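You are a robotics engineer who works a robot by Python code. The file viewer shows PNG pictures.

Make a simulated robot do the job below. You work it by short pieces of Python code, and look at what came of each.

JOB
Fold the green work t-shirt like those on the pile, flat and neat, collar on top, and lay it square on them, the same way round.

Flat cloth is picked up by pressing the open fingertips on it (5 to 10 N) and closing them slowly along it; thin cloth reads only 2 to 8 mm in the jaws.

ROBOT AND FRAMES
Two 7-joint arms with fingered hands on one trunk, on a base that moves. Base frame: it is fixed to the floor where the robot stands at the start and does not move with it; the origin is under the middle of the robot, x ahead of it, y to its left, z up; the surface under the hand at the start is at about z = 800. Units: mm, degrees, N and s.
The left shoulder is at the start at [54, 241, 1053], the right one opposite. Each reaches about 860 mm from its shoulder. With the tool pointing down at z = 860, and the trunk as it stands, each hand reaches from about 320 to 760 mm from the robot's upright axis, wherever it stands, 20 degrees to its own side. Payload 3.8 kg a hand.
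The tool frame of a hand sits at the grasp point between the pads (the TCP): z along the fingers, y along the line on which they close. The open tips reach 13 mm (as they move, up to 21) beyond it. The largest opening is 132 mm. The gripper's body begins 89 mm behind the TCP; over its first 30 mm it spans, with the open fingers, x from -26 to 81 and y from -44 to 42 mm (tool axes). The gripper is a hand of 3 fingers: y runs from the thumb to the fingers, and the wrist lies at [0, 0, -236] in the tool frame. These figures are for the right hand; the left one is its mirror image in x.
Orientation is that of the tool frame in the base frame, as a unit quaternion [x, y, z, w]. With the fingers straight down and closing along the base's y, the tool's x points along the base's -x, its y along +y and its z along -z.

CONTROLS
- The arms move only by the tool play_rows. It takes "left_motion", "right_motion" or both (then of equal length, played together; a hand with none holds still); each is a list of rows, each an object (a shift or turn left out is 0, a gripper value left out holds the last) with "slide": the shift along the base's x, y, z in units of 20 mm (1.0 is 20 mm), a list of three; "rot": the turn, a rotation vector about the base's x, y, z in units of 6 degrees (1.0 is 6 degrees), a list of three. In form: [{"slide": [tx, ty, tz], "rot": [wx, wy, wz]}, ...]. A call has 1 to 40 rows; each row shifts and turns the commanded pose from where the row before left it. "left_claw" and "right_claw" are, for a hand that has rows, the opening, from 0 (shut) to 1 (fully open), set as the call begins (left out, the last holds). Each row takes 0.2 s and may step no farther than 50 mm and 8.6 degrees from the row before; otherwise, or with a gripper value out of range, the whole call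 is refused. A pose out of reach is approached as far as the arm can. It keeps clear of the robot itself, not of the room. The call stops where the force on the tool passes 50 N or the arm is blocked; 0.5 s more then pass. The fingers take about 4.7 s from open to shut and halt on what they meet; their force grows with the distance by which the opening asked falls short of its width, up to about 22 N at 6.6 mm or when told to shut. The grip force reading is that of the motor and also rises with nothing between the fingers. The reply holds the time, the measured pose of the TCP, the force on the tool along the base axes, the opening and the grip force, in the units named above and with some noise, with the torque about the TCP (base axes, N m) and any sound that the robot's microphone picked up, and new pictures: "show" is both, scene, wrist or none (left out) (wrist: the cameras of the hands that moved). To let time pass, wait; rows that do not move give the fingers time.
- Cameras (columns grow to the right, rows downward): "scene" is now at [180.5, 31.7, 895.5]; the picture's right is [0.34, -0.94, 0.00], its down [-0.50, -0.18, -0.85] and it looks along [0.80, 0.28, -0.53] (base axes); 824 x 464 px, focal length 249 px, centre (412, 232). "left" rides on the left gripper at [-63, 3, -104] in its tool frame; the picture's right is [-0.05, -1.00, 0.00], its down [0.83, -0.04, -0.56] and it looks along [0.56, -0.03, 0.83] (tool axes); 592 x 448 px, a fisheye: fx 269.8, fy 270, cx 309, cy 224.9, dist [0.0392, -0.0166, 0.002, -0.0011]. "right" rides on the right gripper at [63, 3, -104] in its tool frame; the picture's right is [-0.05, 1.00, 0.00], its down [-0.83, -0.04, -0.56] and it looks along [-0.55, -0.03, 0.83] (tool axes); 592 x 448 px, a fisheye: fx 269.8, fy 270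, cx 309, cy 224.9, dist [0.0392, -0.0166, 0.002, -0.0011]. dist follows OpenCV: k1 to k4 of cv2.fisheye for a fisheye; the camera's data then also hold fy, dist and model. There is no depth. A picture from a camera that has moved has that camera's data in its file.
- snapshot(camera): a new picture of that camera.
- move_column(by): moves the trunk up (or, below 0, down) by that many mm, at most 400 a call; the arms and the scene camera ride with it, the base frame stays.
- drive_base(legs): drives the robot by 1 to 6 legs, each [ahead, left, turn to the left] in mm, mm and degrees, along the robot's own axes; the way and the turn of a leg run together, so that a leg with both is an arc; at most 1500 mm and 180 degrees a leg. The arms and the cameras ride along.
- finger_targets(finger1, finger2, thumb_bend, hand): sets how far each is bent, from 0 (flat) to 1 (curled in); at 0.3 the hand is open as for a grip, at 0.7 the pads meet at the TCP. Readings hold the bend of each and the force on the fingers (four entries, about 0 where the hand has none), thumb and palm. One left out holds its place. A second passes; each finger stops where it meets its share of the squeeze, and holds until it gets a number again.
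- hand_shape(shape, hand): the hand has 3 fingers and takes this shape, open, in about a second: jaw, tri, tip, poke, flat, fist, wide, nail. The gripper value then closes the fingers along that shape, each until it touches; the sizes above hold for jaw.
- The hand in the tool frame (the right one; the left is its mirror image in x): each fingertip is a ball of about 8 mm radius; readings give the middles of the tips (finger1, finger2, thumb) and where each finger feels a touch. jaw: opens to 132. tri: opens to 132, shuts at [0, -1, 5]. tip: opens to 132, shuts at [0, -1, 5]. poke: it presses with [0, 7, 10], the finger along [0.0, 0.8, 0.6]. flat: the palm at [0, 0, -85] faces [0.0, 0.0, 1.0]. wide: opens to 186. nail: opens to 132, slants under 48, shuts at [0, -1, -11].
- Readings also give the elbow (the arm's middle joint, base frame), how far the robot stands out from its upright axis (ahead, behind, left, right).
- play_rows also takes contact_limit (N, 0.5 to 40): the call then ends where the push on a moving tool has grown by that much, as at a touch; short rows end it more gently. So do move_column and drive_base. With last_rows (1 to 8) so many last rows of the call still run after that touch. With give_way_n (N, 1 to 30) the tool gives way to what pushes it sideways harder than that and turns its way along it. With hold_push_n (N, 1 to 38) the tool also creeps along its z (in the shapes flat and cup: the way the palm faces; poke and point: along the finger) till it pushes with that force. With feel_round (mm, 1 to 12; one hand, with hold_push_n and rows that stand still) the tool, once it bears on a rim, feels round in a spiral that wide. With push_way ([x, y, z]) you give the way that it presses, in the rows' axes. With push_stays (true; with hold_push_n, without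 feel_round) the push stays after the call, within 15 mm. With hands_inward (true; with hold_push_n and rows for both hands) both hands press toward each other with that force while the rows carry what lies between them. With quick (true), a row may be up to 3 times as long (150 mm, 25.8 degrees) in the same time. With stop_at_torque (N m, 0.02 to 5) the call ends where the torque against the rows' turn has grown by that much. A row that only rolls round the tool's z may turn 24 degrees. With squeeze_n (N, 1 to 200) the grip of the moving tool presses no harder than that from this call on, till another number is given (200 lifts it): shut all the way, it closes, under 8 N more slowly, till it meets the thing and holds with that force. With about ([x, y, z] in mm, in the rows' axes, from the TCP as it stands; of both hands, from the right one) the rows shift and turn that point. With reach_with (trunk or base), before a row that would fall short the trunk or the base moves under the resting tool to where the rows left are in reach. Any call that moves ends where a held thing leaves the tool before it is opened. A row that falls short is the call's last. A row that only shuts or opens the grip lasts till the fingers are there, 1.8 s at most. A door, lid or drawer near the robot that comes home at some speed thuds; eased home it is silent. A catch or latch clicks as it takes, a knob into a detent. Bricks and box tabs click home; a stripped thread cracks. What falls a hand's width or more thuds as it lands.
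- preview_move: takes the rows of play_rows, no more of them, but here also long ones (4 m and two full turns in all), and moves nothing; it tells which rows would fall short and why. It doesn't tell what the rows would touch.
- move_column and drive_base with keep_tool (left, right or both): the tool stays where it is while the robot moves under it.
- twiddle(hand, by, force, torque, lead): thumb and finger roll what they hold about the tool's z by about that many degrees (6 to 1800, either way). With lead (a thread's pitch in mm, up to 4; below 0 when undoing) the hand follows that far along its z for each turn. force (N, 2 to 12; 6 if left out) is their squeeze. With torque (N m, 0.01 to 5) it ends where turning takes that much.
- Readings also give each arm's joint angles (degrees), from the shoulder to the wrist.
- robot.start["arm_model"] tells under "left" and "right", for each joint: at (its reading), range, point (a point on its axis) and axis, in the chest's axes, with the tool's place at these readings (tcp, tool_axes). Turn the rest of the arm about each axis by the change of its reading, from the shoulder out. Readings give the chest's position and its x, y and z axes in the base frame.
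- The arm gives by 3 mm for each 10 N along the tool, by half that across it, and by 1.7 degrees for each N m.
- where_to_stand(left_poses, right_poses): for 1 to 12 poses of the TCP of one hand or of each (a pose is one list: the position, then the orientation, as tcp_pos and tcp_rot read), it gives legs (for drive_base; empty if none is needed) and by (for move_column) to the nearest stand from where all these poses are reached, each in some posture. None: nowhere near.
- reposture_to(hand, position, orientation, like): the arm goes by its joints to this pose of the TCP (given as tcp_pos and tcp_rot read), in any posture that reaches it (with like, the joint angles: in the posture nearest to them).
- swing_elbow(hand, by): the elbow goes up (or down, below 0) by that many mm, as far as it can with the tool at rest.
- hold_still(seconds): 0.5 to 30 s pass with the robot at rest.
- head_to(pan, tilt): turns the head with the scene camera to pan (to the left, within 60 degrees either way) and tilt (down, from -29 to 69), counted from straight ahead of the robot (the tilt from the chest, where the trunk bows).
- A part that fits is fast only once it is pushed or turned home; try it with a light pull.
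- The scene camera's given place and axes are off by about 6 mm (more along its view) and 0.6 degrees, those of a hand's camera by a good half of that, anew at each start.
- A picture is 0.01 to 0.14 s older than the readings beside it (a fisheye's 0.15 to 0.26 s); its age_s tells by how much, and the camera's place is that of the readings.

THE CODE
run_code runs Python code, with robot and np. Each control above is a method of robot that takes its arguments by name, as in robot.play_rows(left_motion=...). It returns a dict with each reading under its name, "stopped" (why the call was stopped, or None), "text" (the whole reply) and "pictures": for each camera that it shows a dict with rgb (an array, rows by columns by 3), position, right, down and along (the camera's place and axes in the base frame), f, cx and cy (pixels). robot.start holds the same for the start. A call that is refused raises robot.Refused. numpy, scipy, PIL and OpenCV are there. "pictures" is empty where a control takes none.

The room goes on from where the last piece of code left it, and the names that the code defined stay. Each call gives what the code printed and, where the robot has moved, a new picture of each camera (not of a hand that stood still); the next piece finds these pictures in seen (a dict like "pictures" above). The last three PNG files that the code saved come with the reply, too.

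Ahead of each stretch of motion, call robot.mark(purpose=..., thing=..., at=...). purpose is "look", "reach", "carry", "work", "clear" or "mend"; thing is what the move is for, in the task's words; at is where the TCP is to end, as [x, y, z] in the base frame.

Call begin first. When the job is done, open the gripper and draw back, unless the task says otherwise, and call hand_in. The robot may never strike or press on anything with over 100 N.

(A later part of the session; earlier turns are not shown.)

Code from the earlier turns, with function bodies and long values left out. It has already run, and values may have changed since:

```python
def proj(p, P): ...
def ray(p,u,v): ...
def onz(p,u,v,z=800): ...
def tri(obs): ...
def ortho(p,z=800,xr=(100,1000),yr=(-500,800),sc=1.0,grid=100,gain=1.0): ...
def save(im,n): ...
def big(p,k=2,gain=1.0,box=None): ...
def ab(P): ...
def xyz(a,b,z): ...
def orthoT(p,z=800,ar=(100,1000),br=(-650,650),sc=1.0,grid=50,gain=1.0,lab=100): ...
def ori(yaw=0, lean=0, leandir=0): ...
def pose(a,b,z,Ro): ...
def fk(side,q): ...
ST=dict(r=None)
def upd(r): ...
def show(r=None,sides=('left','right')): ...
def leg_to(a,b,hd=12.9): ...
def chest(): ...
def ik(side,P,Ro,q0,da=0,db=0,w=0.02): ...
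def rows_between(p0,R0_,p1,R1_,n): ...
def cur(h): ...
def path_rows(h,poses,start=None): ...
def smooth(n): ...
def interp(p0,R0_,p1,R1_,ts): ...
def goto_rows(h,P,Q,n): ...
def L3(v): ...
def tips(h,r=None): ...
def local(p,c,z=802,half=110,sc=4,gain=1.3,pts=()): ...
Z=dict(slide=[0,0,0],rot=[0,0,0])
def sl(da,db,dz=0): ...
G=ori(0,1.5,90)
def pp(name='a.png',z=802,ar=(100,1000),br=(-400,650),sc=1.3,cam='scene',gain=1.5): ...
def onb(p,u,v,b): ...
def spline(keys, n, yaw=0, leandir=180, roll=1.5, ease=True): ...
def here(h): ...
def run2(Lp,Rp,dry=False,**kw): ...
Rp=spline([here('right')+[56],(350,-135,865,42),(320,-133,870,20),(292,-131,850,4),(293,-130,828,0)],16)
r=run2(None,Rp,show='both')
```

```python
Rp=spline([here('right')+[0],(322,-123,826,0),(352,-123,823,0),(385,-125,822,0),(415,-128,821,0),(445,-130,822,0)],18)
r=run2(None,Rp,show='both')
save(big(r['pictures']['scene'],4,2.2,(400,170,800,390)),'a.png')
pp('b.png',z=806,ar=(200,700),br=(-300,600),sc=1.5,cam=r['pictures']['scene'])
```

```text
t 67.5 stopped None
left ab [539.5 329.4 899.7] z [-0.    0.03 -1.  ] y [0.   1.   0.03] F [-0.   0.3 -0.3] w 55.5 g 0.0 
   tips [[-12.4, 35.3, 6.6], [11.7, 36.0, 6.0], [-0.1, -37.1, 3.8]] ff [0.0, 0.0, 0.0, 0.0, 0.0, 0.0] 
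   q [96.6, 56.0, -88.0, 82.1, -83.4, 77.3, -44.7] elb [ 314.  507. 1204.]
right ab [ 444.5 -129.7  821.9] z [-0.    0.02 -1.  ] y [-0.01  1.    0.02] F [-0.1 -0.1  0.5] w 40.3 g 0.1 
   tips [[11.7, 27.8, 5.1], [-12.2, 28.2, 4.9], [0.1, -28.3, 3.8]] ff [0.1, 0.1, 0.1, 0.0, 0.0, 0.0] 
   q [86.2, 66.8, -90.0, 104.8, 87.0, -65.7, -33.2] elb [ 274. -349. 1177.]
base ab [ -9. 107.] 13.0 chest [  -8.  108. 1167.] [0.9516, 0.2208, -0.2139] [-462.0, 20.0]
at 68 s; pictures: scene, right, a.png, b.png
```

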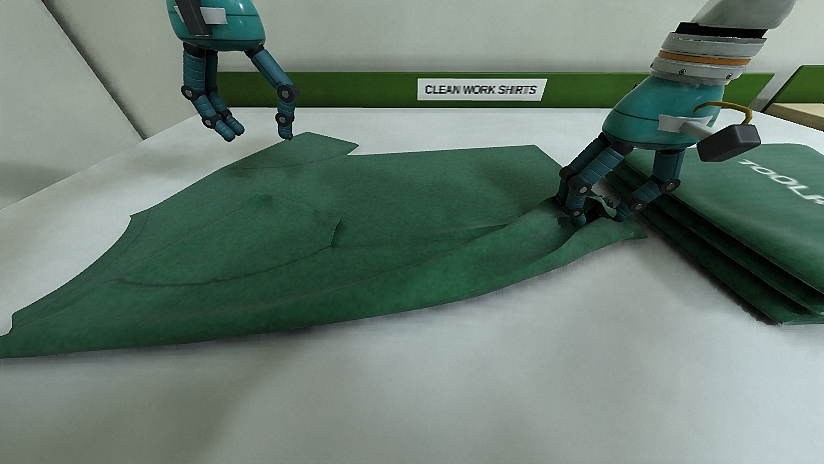

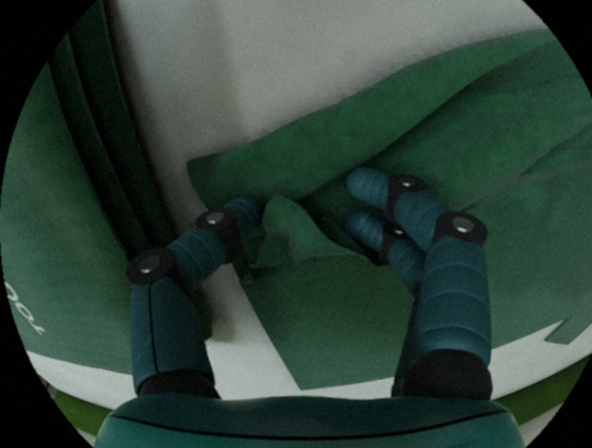

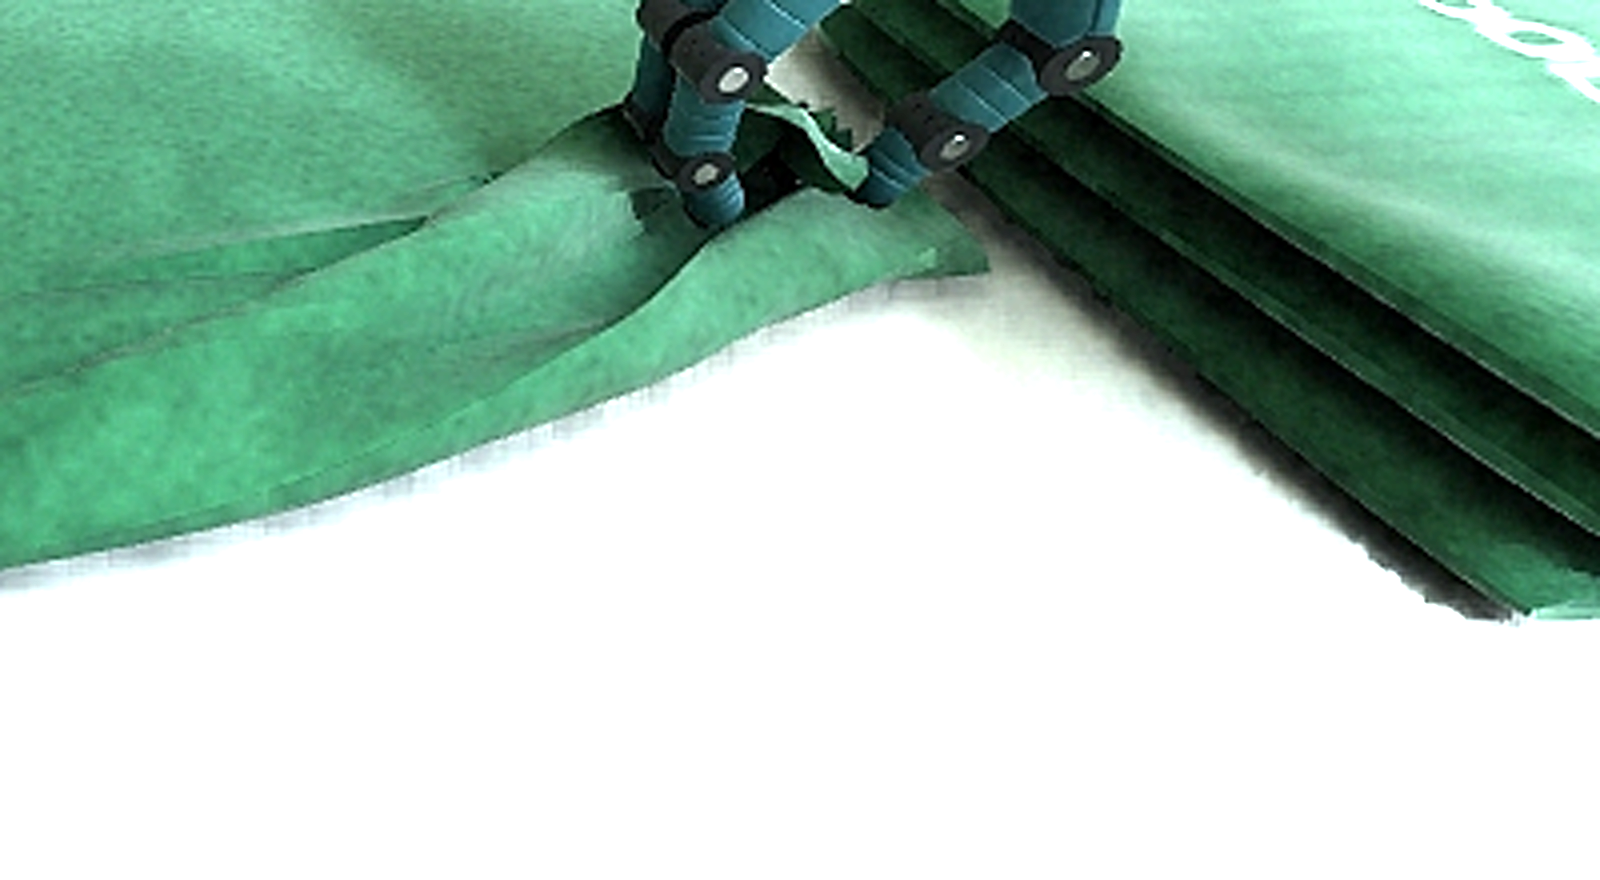

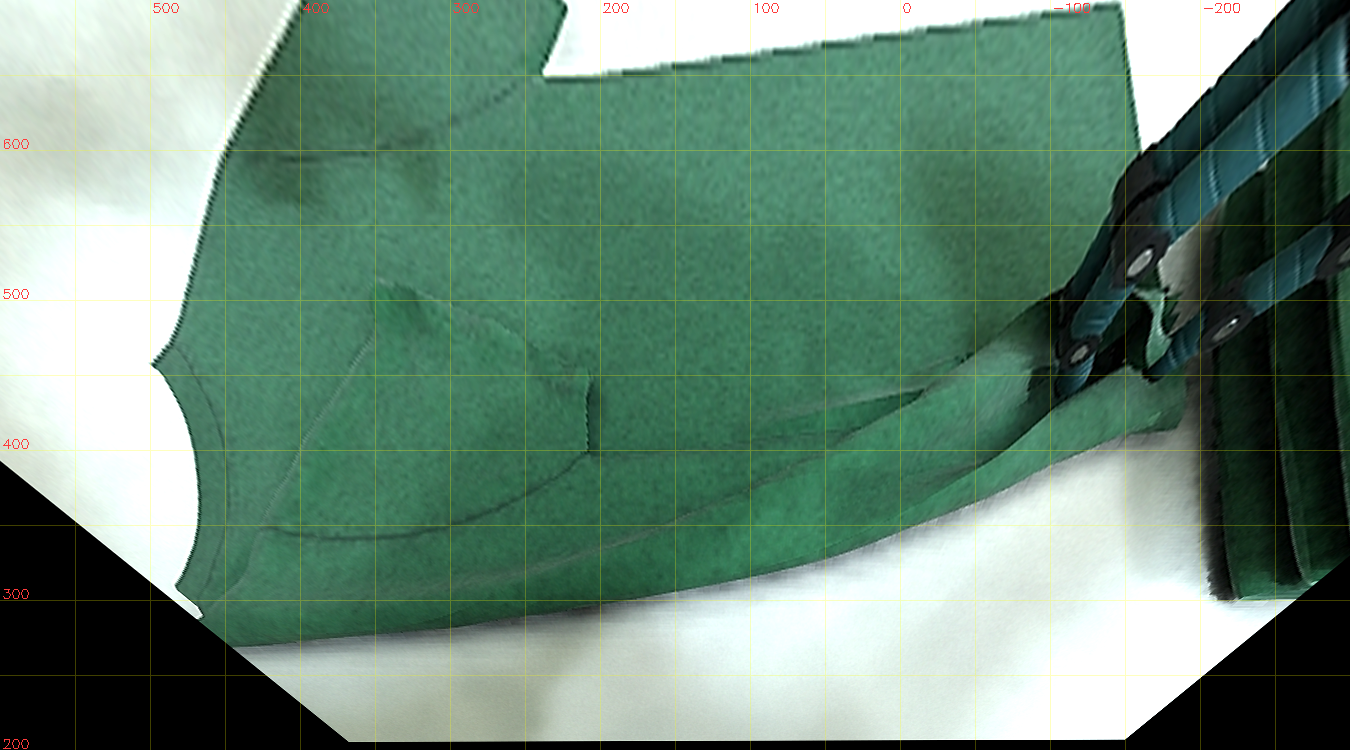

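```python
P7=dict(seen)
save(big(P7['right'],5,2.4,(170,130,470,310)),'a.png')
save(local(P7['right'],(450,-120),z=818,gain=2.0,half=90,sc=5,pts=[ab(t) for t in tips('right')]),'b.png')
l=robot.snapshot(camera='left')['pictures']['left']
save(big(l,2,1.3),'c.png')
```

```text
at 68 s; pictures: a.png, b.png, c.png
```

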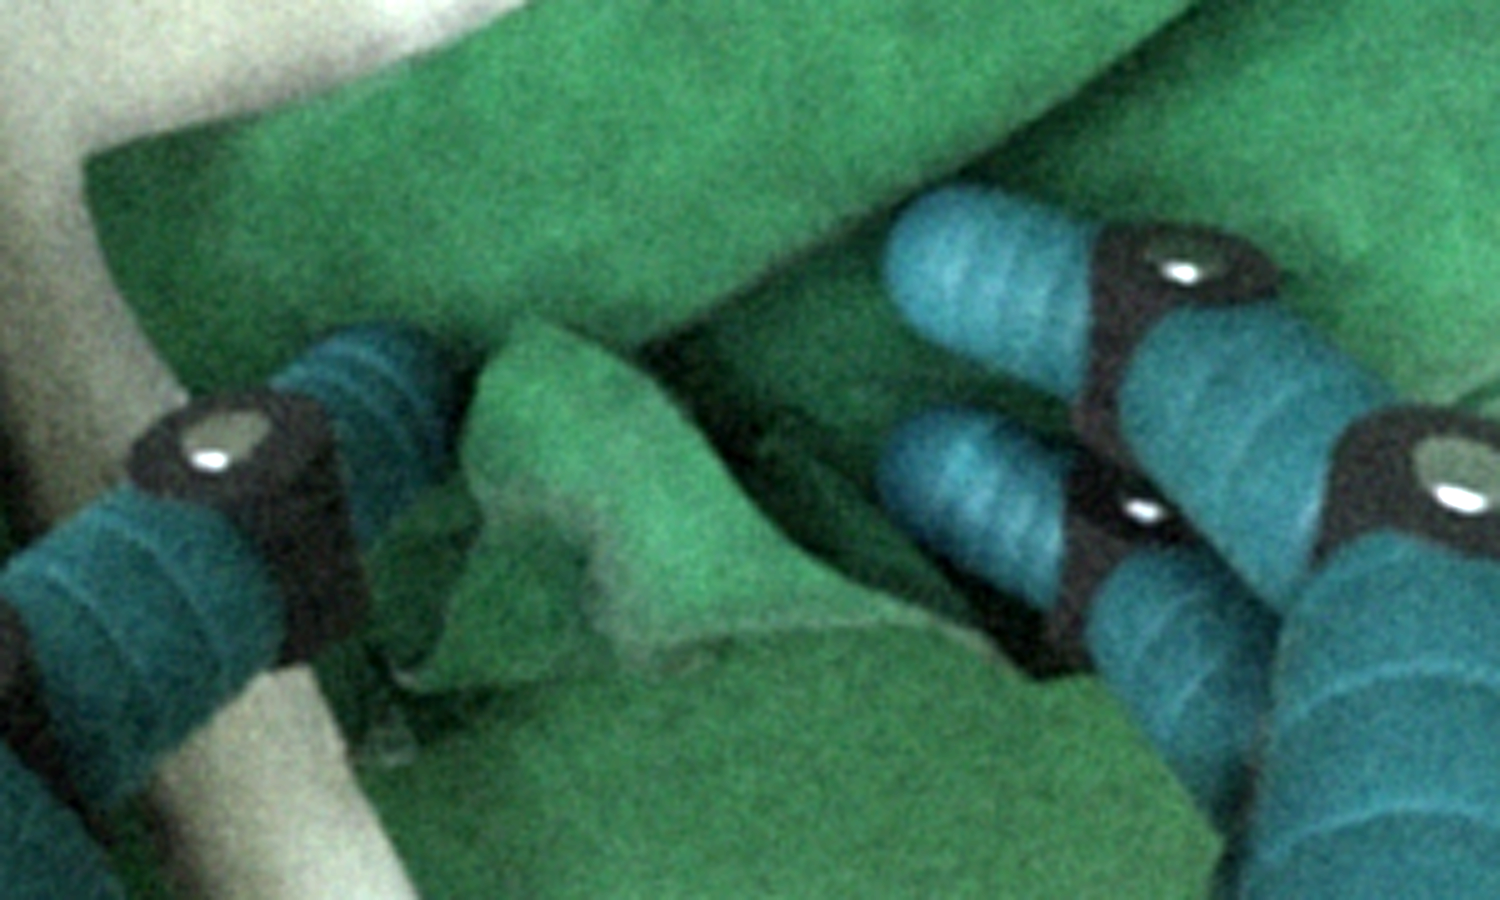

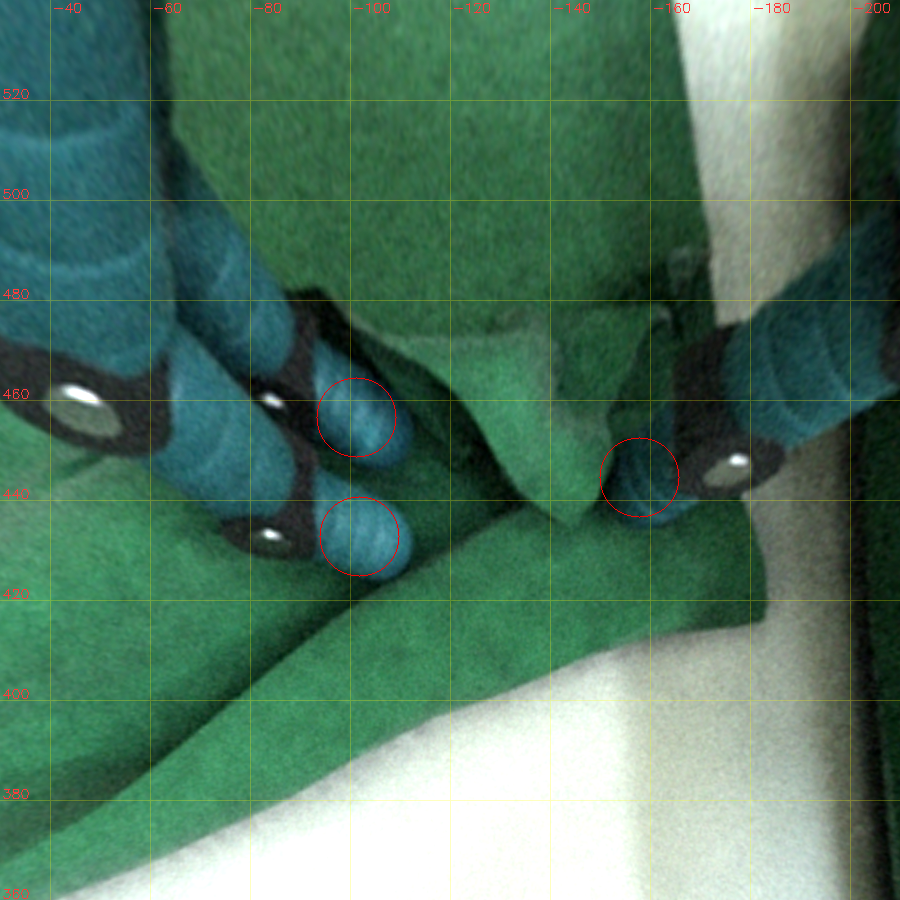

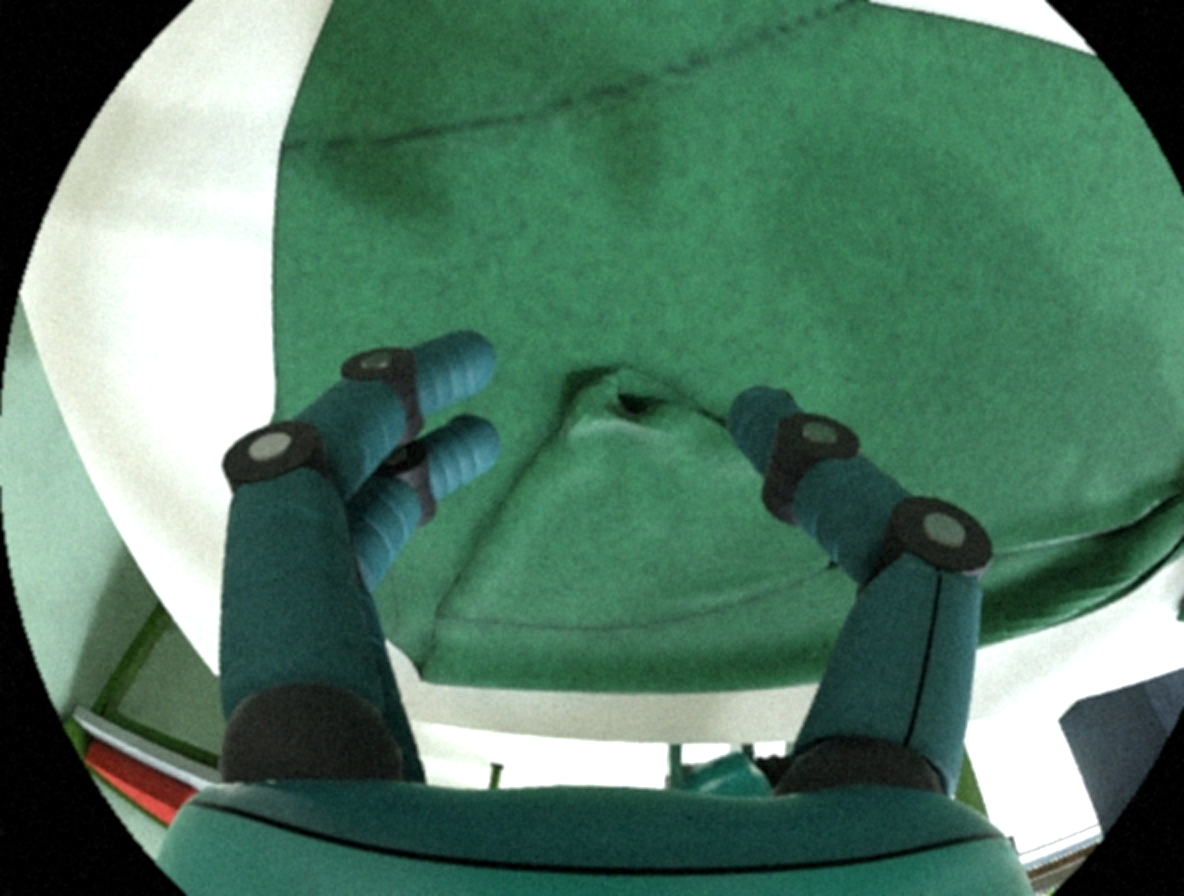

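```python
robot.mark(purpose='mend',thing='tucked hem corner of the t-shirt',at=L3(xyz(262,-152,826)))
Rp=[(xyz(447,-133,826),G),(xyz(451,-137,829),G)]+[(xyz(452,-138,829),G)]*8
r=run2(None,Rp,right_claw=0)
Rp=spline([here('right')+[0],(440,-141,860,0),(400,-146,890,0)],9)
r=run2(None,Rp,show='both')
save(big(r['pictures']['scene'],4,2.2,(400,130,824,390)),'a.png')
```

```text
t 70.1 stopped None
left ab [539.6 329.3 899.8] z [-0.    0.03 -1.  ] y [0.   1.   0.03] F [-0.2  0.  -0.3] w 55.5 g 0.1 
   tips [[-12.4, 35.3, 6.6], [11.7, 36.0, 6.0], [-0.1, -37.1, 3.8]] ff [0.0, 0.0, 0.1, 0.0, 0.1, 0.0] 
   q [96.6, 56.0, -88.0, 82.1, -83.3, 77.3, -44.7] elb [ 314.  507. 1204.]
right ab [ 451.9 -138.1  829. ] z [-0.    0.03 -1.  ] y [0.   1.   0.03] F [ 0.2 -0.2  0. ] w 0.0 g 22.1 
   tips [[12.3, -0.2, 5.1], [-12.3, 2.1, 6.7], [0.5, -2.9, 3.2]] ff [0.1, 0.0, 0.0, 0.0, 0.0, 0.0] 
   q [86.3, 67.8, -89.3, 103.5, 88.6, -65.9, -35.5] elb [ 270. -353. 1181.]
base ab [ -9. 107.] 13.0 chest [  -8.  108. 1167.] [0.9516, 0.2208, -0.2139] [-462.0, 20.0]
t 72.3 stopped None
left ab [539.5 329.4 899.8] z [-0.    0.03 -1.  ] y [0.   1.   0.03] F [-0.1 -0.1 -0.3] w 55.5 g 0.1 
   tips [[-12.4, 35.3, 6.6], [11.7, 36.0, 6.0], [-0.1, -37.1, 3.8]] ff [0.0, 0.1, 0.0, 0.0, 0.0, 0.0] 
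   q [96.6, 56.0, -88.0, 82.1, -83.3, 77.3, -44.7] elb [ 314.  507. 1204.]
right ab [ 400.5 -146.6  889.7] z [ 0.01  0.03 -1.  ] y [0.   1.   0.03] F [-0.3  0.1  0.8] w 0.0 g 22.3 
   tips [[11.8, -0.7, 5.7], [-12.6, 0.8, 5.4], [-0.1, -0.2, 2.4]] ff [0.0, 0.1, 0.0, 0.1, 0.0, 0.0] 
   q [89.9, 78.2, -86.2, 118.8, 90.4, -70.8, -29.8] elb [ 232. -384. 1217.]
base ab [ -9. 107.] 13.0 chest [  -8.  108. 1167.] [0.9516, 0.2208, -0.2138] [-462.0, 20.0]
at 72 s; pictures: scene, right, a.png
```

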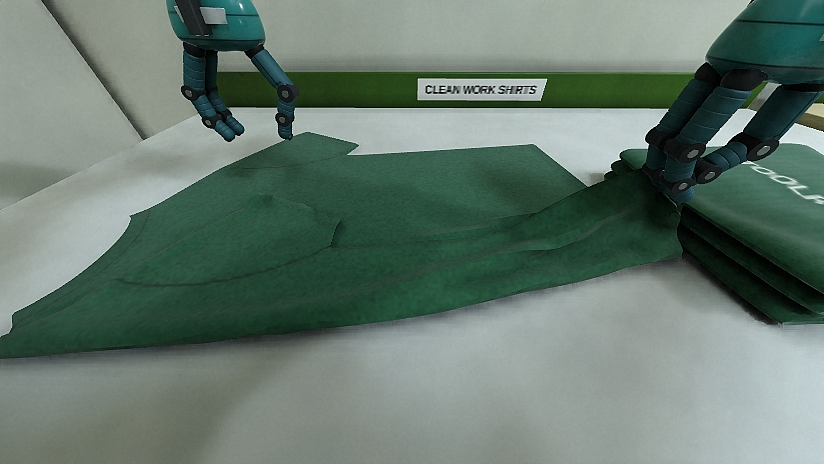

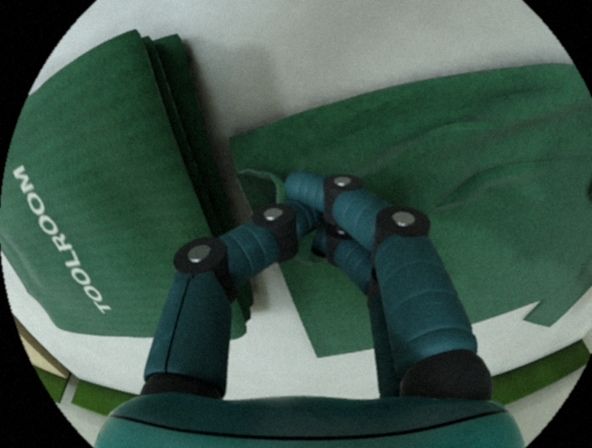

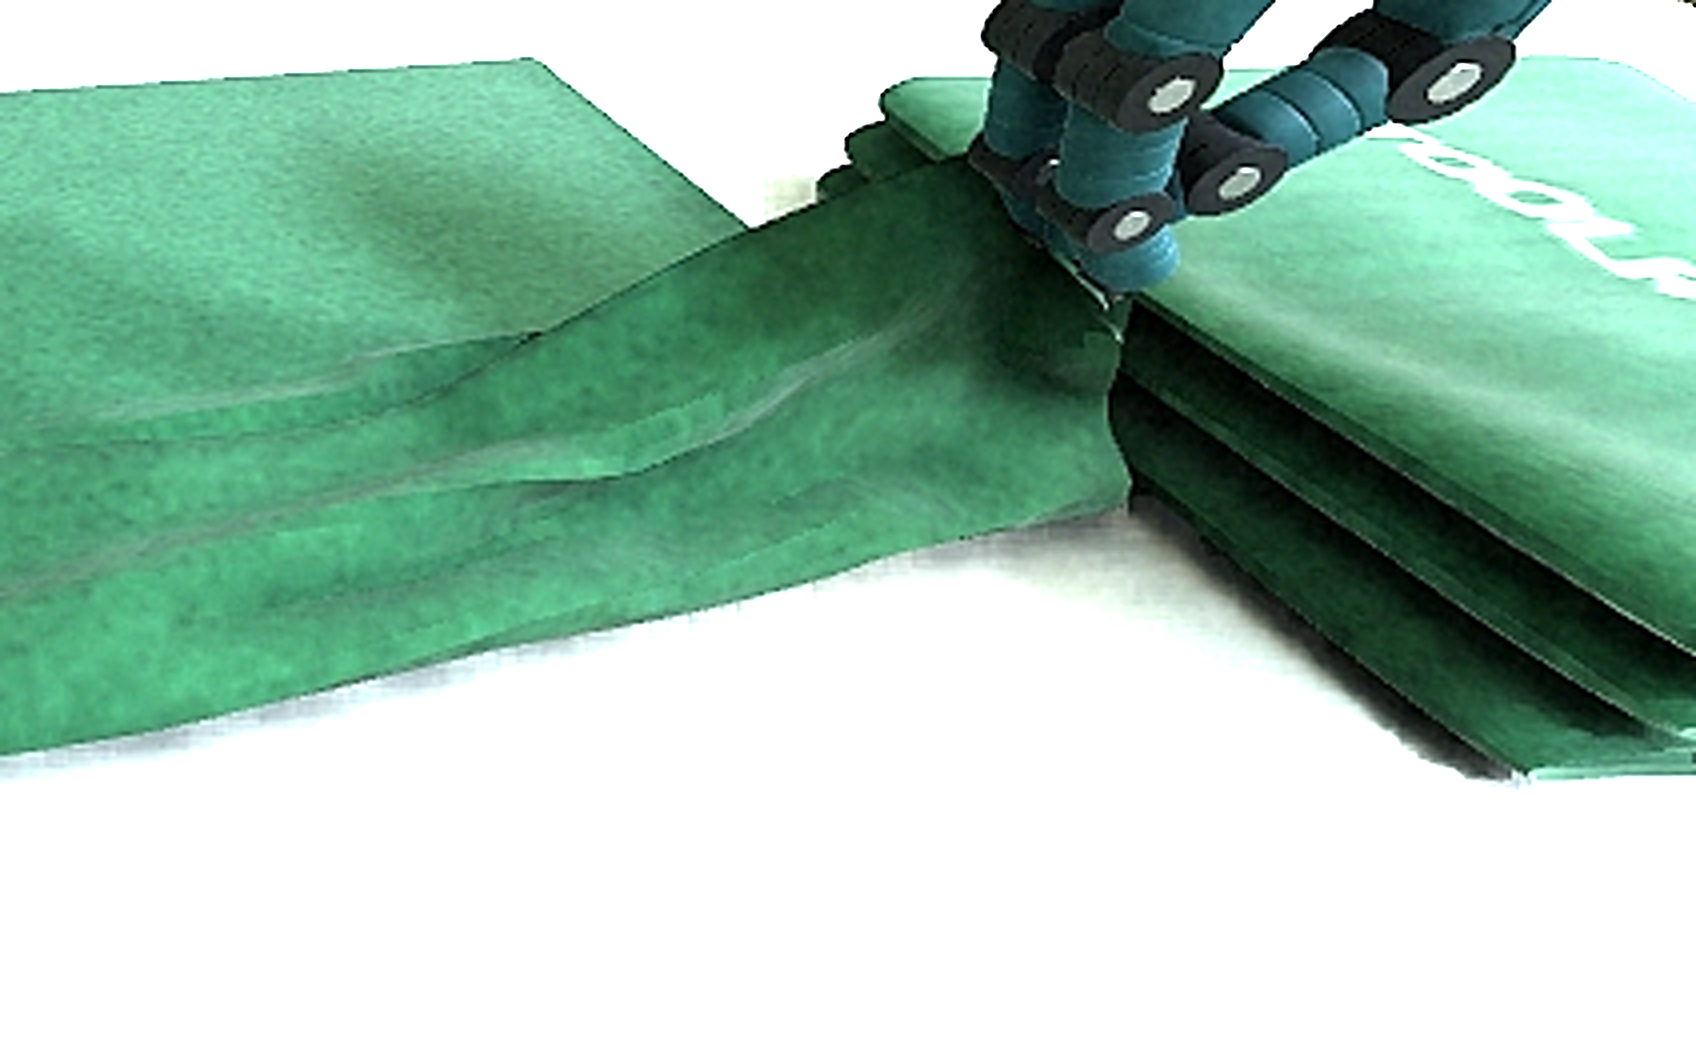

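```python
Rp=spline([here('right')+[0],(345,-150,888,2),(298,-151,860,6),(266,-150,828,8)],14)
r=run2(None,Rp,show='both')
save(big(r['pictures']['scene'],2,2.0,(0,100,824,464)),'a.png')
pp('b.png',z=806,ar=(180,600),br=(-250,350),sc=2,cam=r['pictures']['right'],gain=1.8)
```

```text
t 78.5 stopped None
left ab [539.7 329.4 899.8] z [-0.    0.03 -1.  ] y [0.   1.   0.03] F [-0.2 -0.1 -0.2] w 55.5 g 0.0 
   tips [[-12.4, 35.3, 6.6], [11.7, 36.0, 6.0], [-0.1, -37.1, 3.8]] ff [0.0, 0.0, 0.0, 0.1, 0.1, 0.0] 
   q [96.7, 56.1, -88.0, 82.2, -83.4, 77.3, -44.7] elb [ 314.  507. 1204.]
right ab [ 266.4 -149.7  827.9] z [-0.14  0.03 -0.99] y [-0.    1.    0.03] F [0.5 0.4 0.5] w 0.0 g 22.5 
   tips [[11.8, -0.7, 5.7], [-12.6, 0.8, 5.4], [-0.1, -0.2, 2.4]] ff [0.0, 0.1, 0.1, 0.0, 0.1, 0.1] 
   q [80.4, 82.5, -92.2, 135.9, 81.5, -66.3, -19.0] elb [ 204. -406. 1194.]
base ab [ -9. 107.] 13.0 chest [  -8.  108. 1167.] [0.9514, 0.2208, -0.2147] [-462.0, 20.0]
at 78 s; pictures: scene, right, a.png, b.png
```

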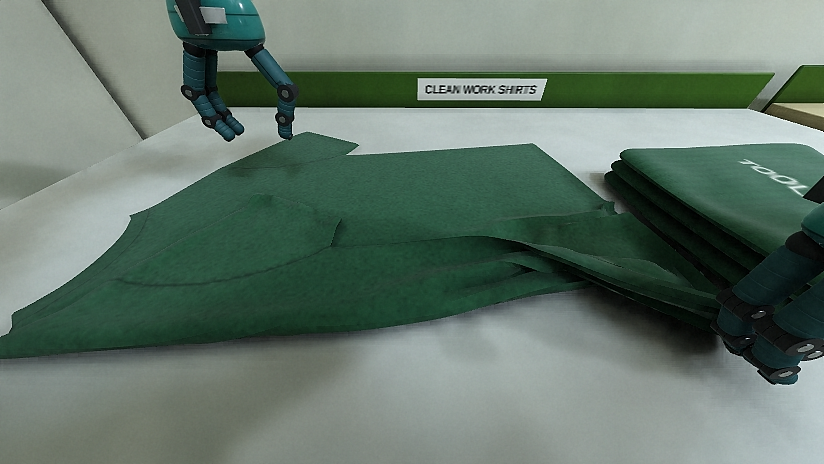

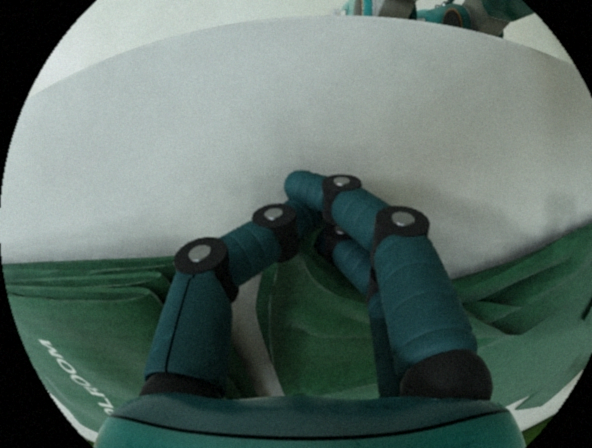

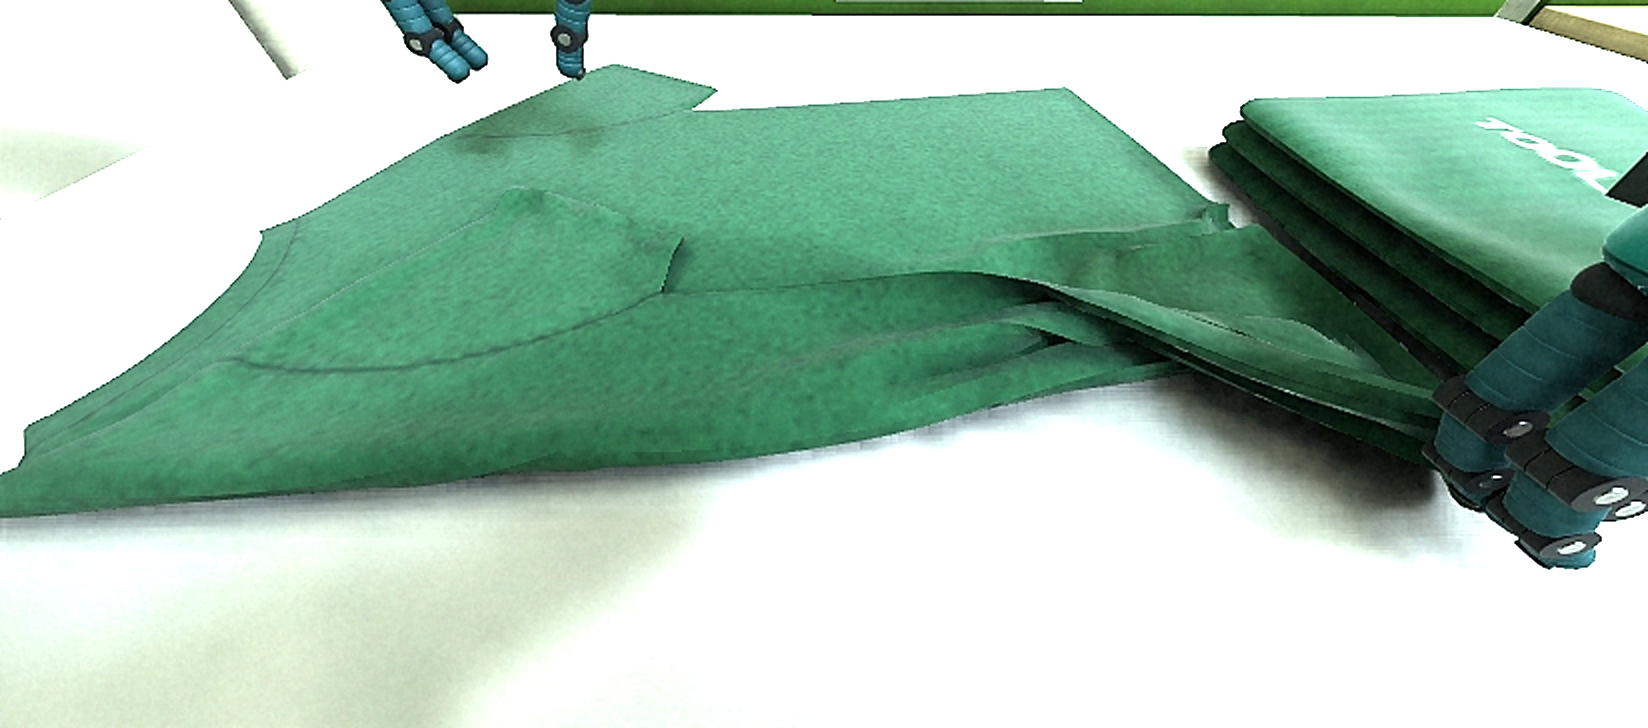

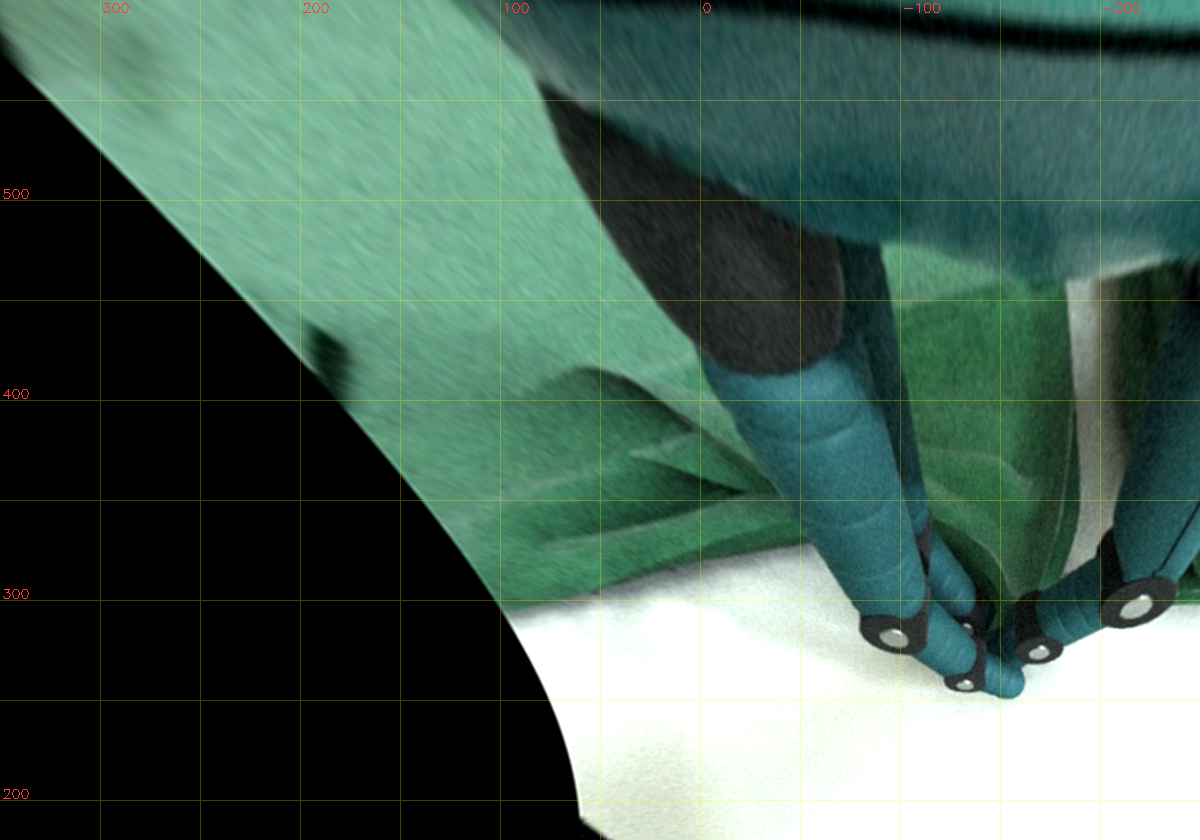

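```python
Rp=spline([here('right')+[8],(245,-152,829,15),(224,-154,828,21)],8)
r=run2(None,Rp,show='both')
save(big(r['pictures']['scene'],2,2.0,(0,100,824,464)),'a.png')
pp('b.png',z=806,ar=(200,850),br=(-300,600),sc=1.5,cam=r['pictures']['scene'])
```

```text
t 81.0 stopped None
left ab [539.6 329.5 899.7] z [-0.    0.03 -1.  ] y [0.   1.   0.03] F [-0.2 -0.1 -0.4] w 55.5 g 0.1 
   tips [[-12.4, 35.3, 6.6], [11.7, 36.0, 6.0], [-0.1, -37.1, 3.8]] ff [0.1, 0.0, 0.0, 0.0, 0.2, 0.0] 
   q [96.7, 56.1, -88.0, 82.2, -83.4, 77.3, -44.7] elb [ 314.  507. 1204.]
right ab [ 223.5 -153.8  827.7] z [-0.36  0.03 -0.93] y [0.01 1.   0.03] F [ 0.4 -0.4  0.5] w 0.0 g 21.9 
   tips [[11.8, -0.7, 5.7], [-12.6, 0.8, 5.4], [-0.1, -0.2, 2.4]] ff [0.0, 0.0, 0.1, 0.1, 0.1, 0.0] 
   q [80.8, 81.5, -94.8, 133.3, 93.4, -69.0, -25.2] elb [ 208. -404. 1192.]
base ab [ -9. 107.] 13.0 chest [  -8.  108. 1166.] [0.9513, 0.2207, -0.2153] [-462.0, 20.0]
at 81 s; pictures: scene, right, a.png, b.png
```

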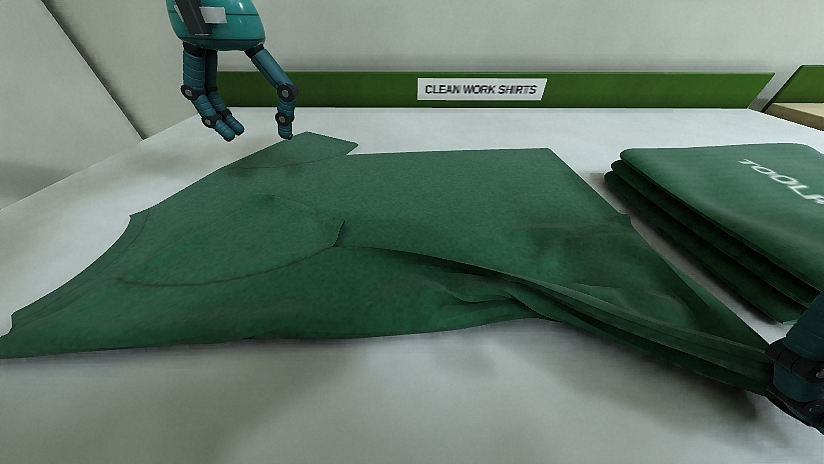

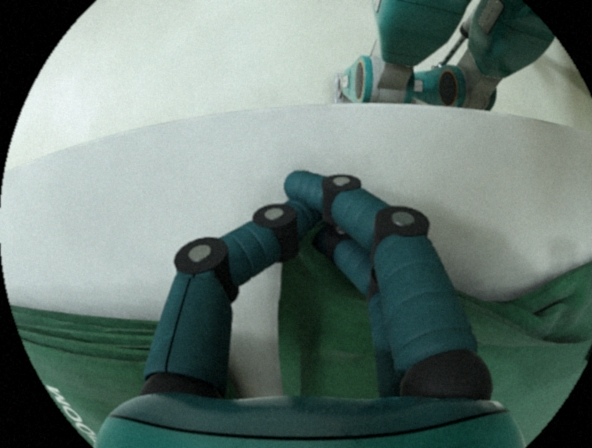

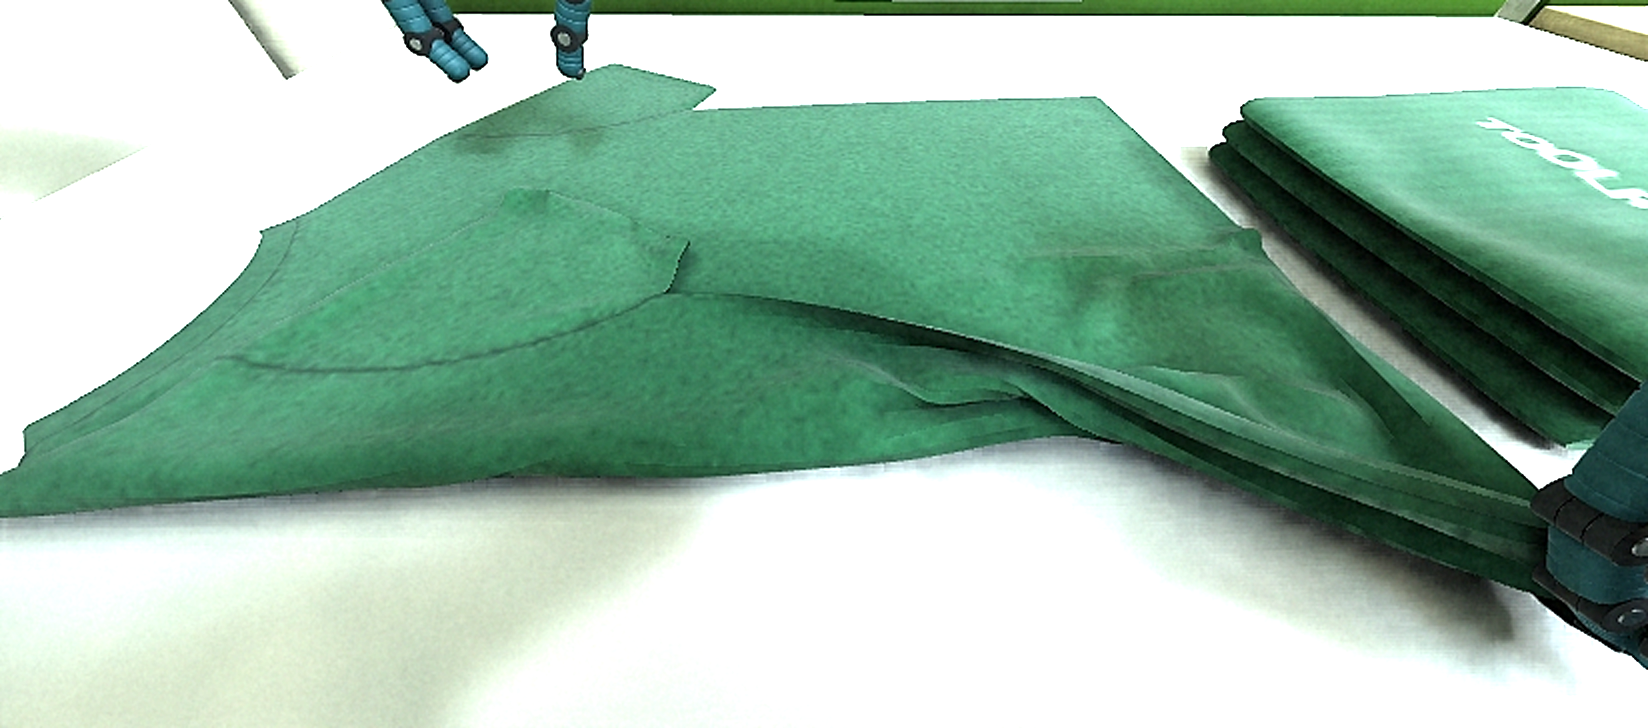

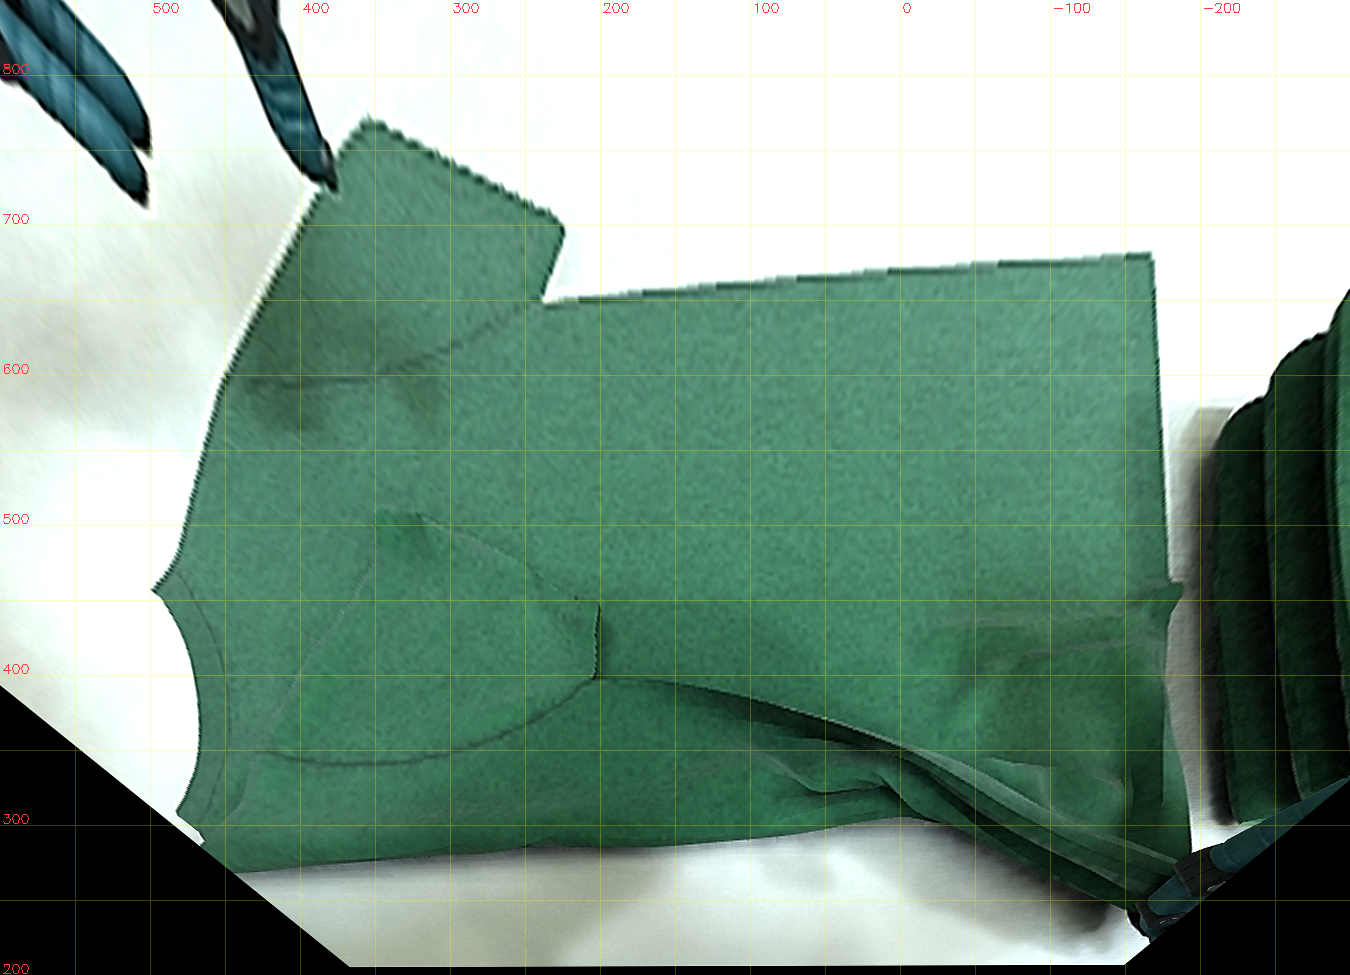

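```python
Rp=spline([here('right')+[21],(224,-154,820,21)],3)
r=run2(None,Rp)
r=upd(robot.play_rows(right_motion=[Z]*5,right_claw=0.24))
p,Ro=cur('right')
for yaw in (-90,90):
    q=np.array(ST['r']['right_joint angles'])
    Q=ori(yaw,1.5,yaw+90)
    poses=interp(p,Ro,p+[0,0,20],Ro,[0.5,1])+interp(p+[0,0,20],Ro,xyz(255,-155,850),Q,np.arange(1,14)/13)+interp(xyz(255,-155,850),Q,xyz(250,-155,810),Q,[.5,1])
    print(yaw,robot.preview_move(right_motion=path_rows('right',poses))['text'])
    for P_,Q_ in poses: q,e=ik('right',P_,Q_,q)
    print(q.round(),e)
```

```text
t 85.3 stopped None
left ab [539.6 329.3 899.8] z [-0.    0.03 -1.  ] y [0.   1.   0.03] F [-0.2  0.3 -0.7] w 55.5 g 0.0 
   tips [[-12.4, 35.3, 6.6], [11.7, 36.0, 6.0], [-0.1, -37.1, 3.8]] ff [0.1, 0.0, 0.1, 0.1, 0.0, 0.0] 
   q [96.7, 56.1, -88.0, 82.2, -83.4, 77.3, -44.7] elb [ 314.  507. 1204.]
right ab [ 224.3 -154.3  820.4] z [-0.35  0.02 -0.93] y [0.   1.   0.02] F [ 0.5 -0.5  0.6] w 0.0 g 22.6 
   tips [[11.9, -0.7, 4.0], [-12.6, 0.8, 5.4], [-0.1, -0.2, 2.4]] ff [0.0, 0.1, 0.0, 0.0, 0.1, 0.1] 
   q [80.0, 80.5, -95.2, 132.5, 92.2, -68.9, -24.7] elb [ 212. -401. 1187.]
base ab [ -9. 107.] 13.0 chest [  -8.  108. 1166.] [0.9513, 0.2207, -0.2153] [-462.0, 20.0]
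-90 right hand would fall short: row 15 (row 15: joint 4, 6 at its end (1 is at the shoulder); short by 2.0 mm and 7.0 degrees; another posture of the arm reaches the last pose; with reach_with the robot looks for a place from which the rows are in reach)
right fingertips at the last pose, as now bent (base frame): [[299.0, -78.0, 805.0], [304.0, -101.0, 805.0], [253.0, -101.0, 805.0]]
[  14.   51.  -17.  143.   52. -111.   55.] 0.0009278236108223519
90 every row is in reach
right fingertips at the last pose, as now bent (base frame): [[257.0, -112.0, 805.0], [252.0, -89.0, 805.0], [304.0, -89.0, 805.0]]
[ 113.   73. -139.  142.   61.  -45.  -86.] 0.0021042815711707096
at 87 s; pictures: scene, right
```

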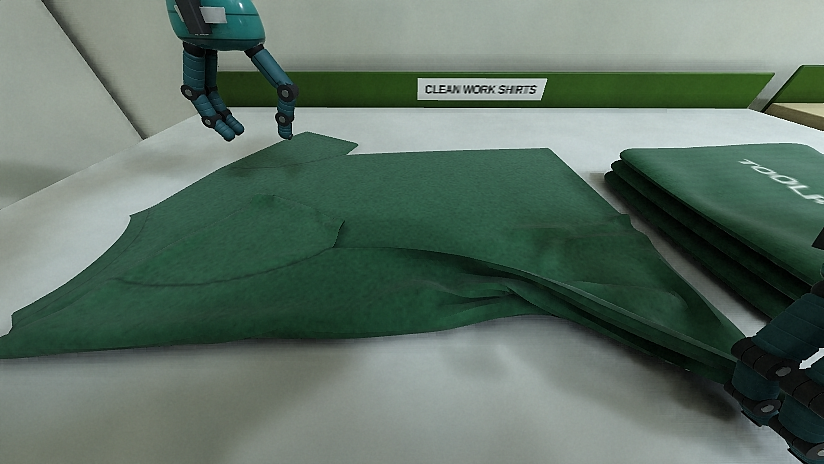

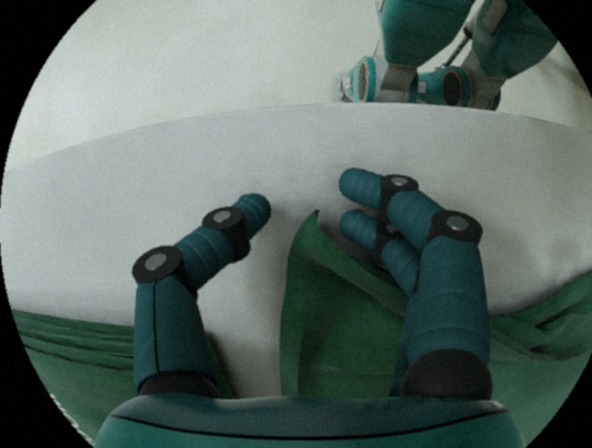

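```python
Q90=ori(90,1.5,180)
p,Ro=cur('right')
poses=interp(p,Ro,p+[0,0,20],Ro,[0.5,1])+interp(p+[0,0,20],Ro,xyz(258,-155,848),Q90,np.arange(1,14)/13)
r=run2(None,poses,show='both')
save(local(r['pictures']['right'],(270,-130),z=805,gain=1.8,half=100,sc=4.5,pts=[ab(t) for t in tips('right')]),'a.png')
```

```text
t 90.7 stopped None
left ab [539.5 329.3 899.8] z [-0.    0.03 -1.  ] y [0.   1.   0.03] F [-0.3 -0.  -0.1] w 55.5 g 0.0 
   tips [[-12.4, 35.3, 6.6], [11.7, 36.0, 6.0], [-0.1, -37.1, 3.8]] ff [0.0, 0.0, 0.0, 0.1, 0.0, 0.0] 
   q [96.7, 56.1, -88.0, 82.2, -83.3, 77.3, -44.7] elb [ 314.  507. 1204.]
right ab [ 257.9 -156.   848.2] z [-0.03 -0.01 -1.  ] y [-1.    0.    0.03] F [ 0.4 -0.2  0.5] w 32.3 g 0.1 
   tips [[12.1, 23.5, 5.1], [-12.5, 24.3, 5.0], [0.5, -24.7, 4.3]] ff [0.1, 0.0, 0.0, 0.0, 0.0, 0.0] 
   q [108.5, 83.0, -124.0, 143.8, 72.2, -55.4, -97.4] elb [ 211. -388. 1264.]
base ab [ -9. 107.] 13.0 chest [  -8.  108. 1167.] [0.9514, 0.2207, -0.2148] [-462.0, 20.0]
at 91 s; pictures: scene, right, a.png
```

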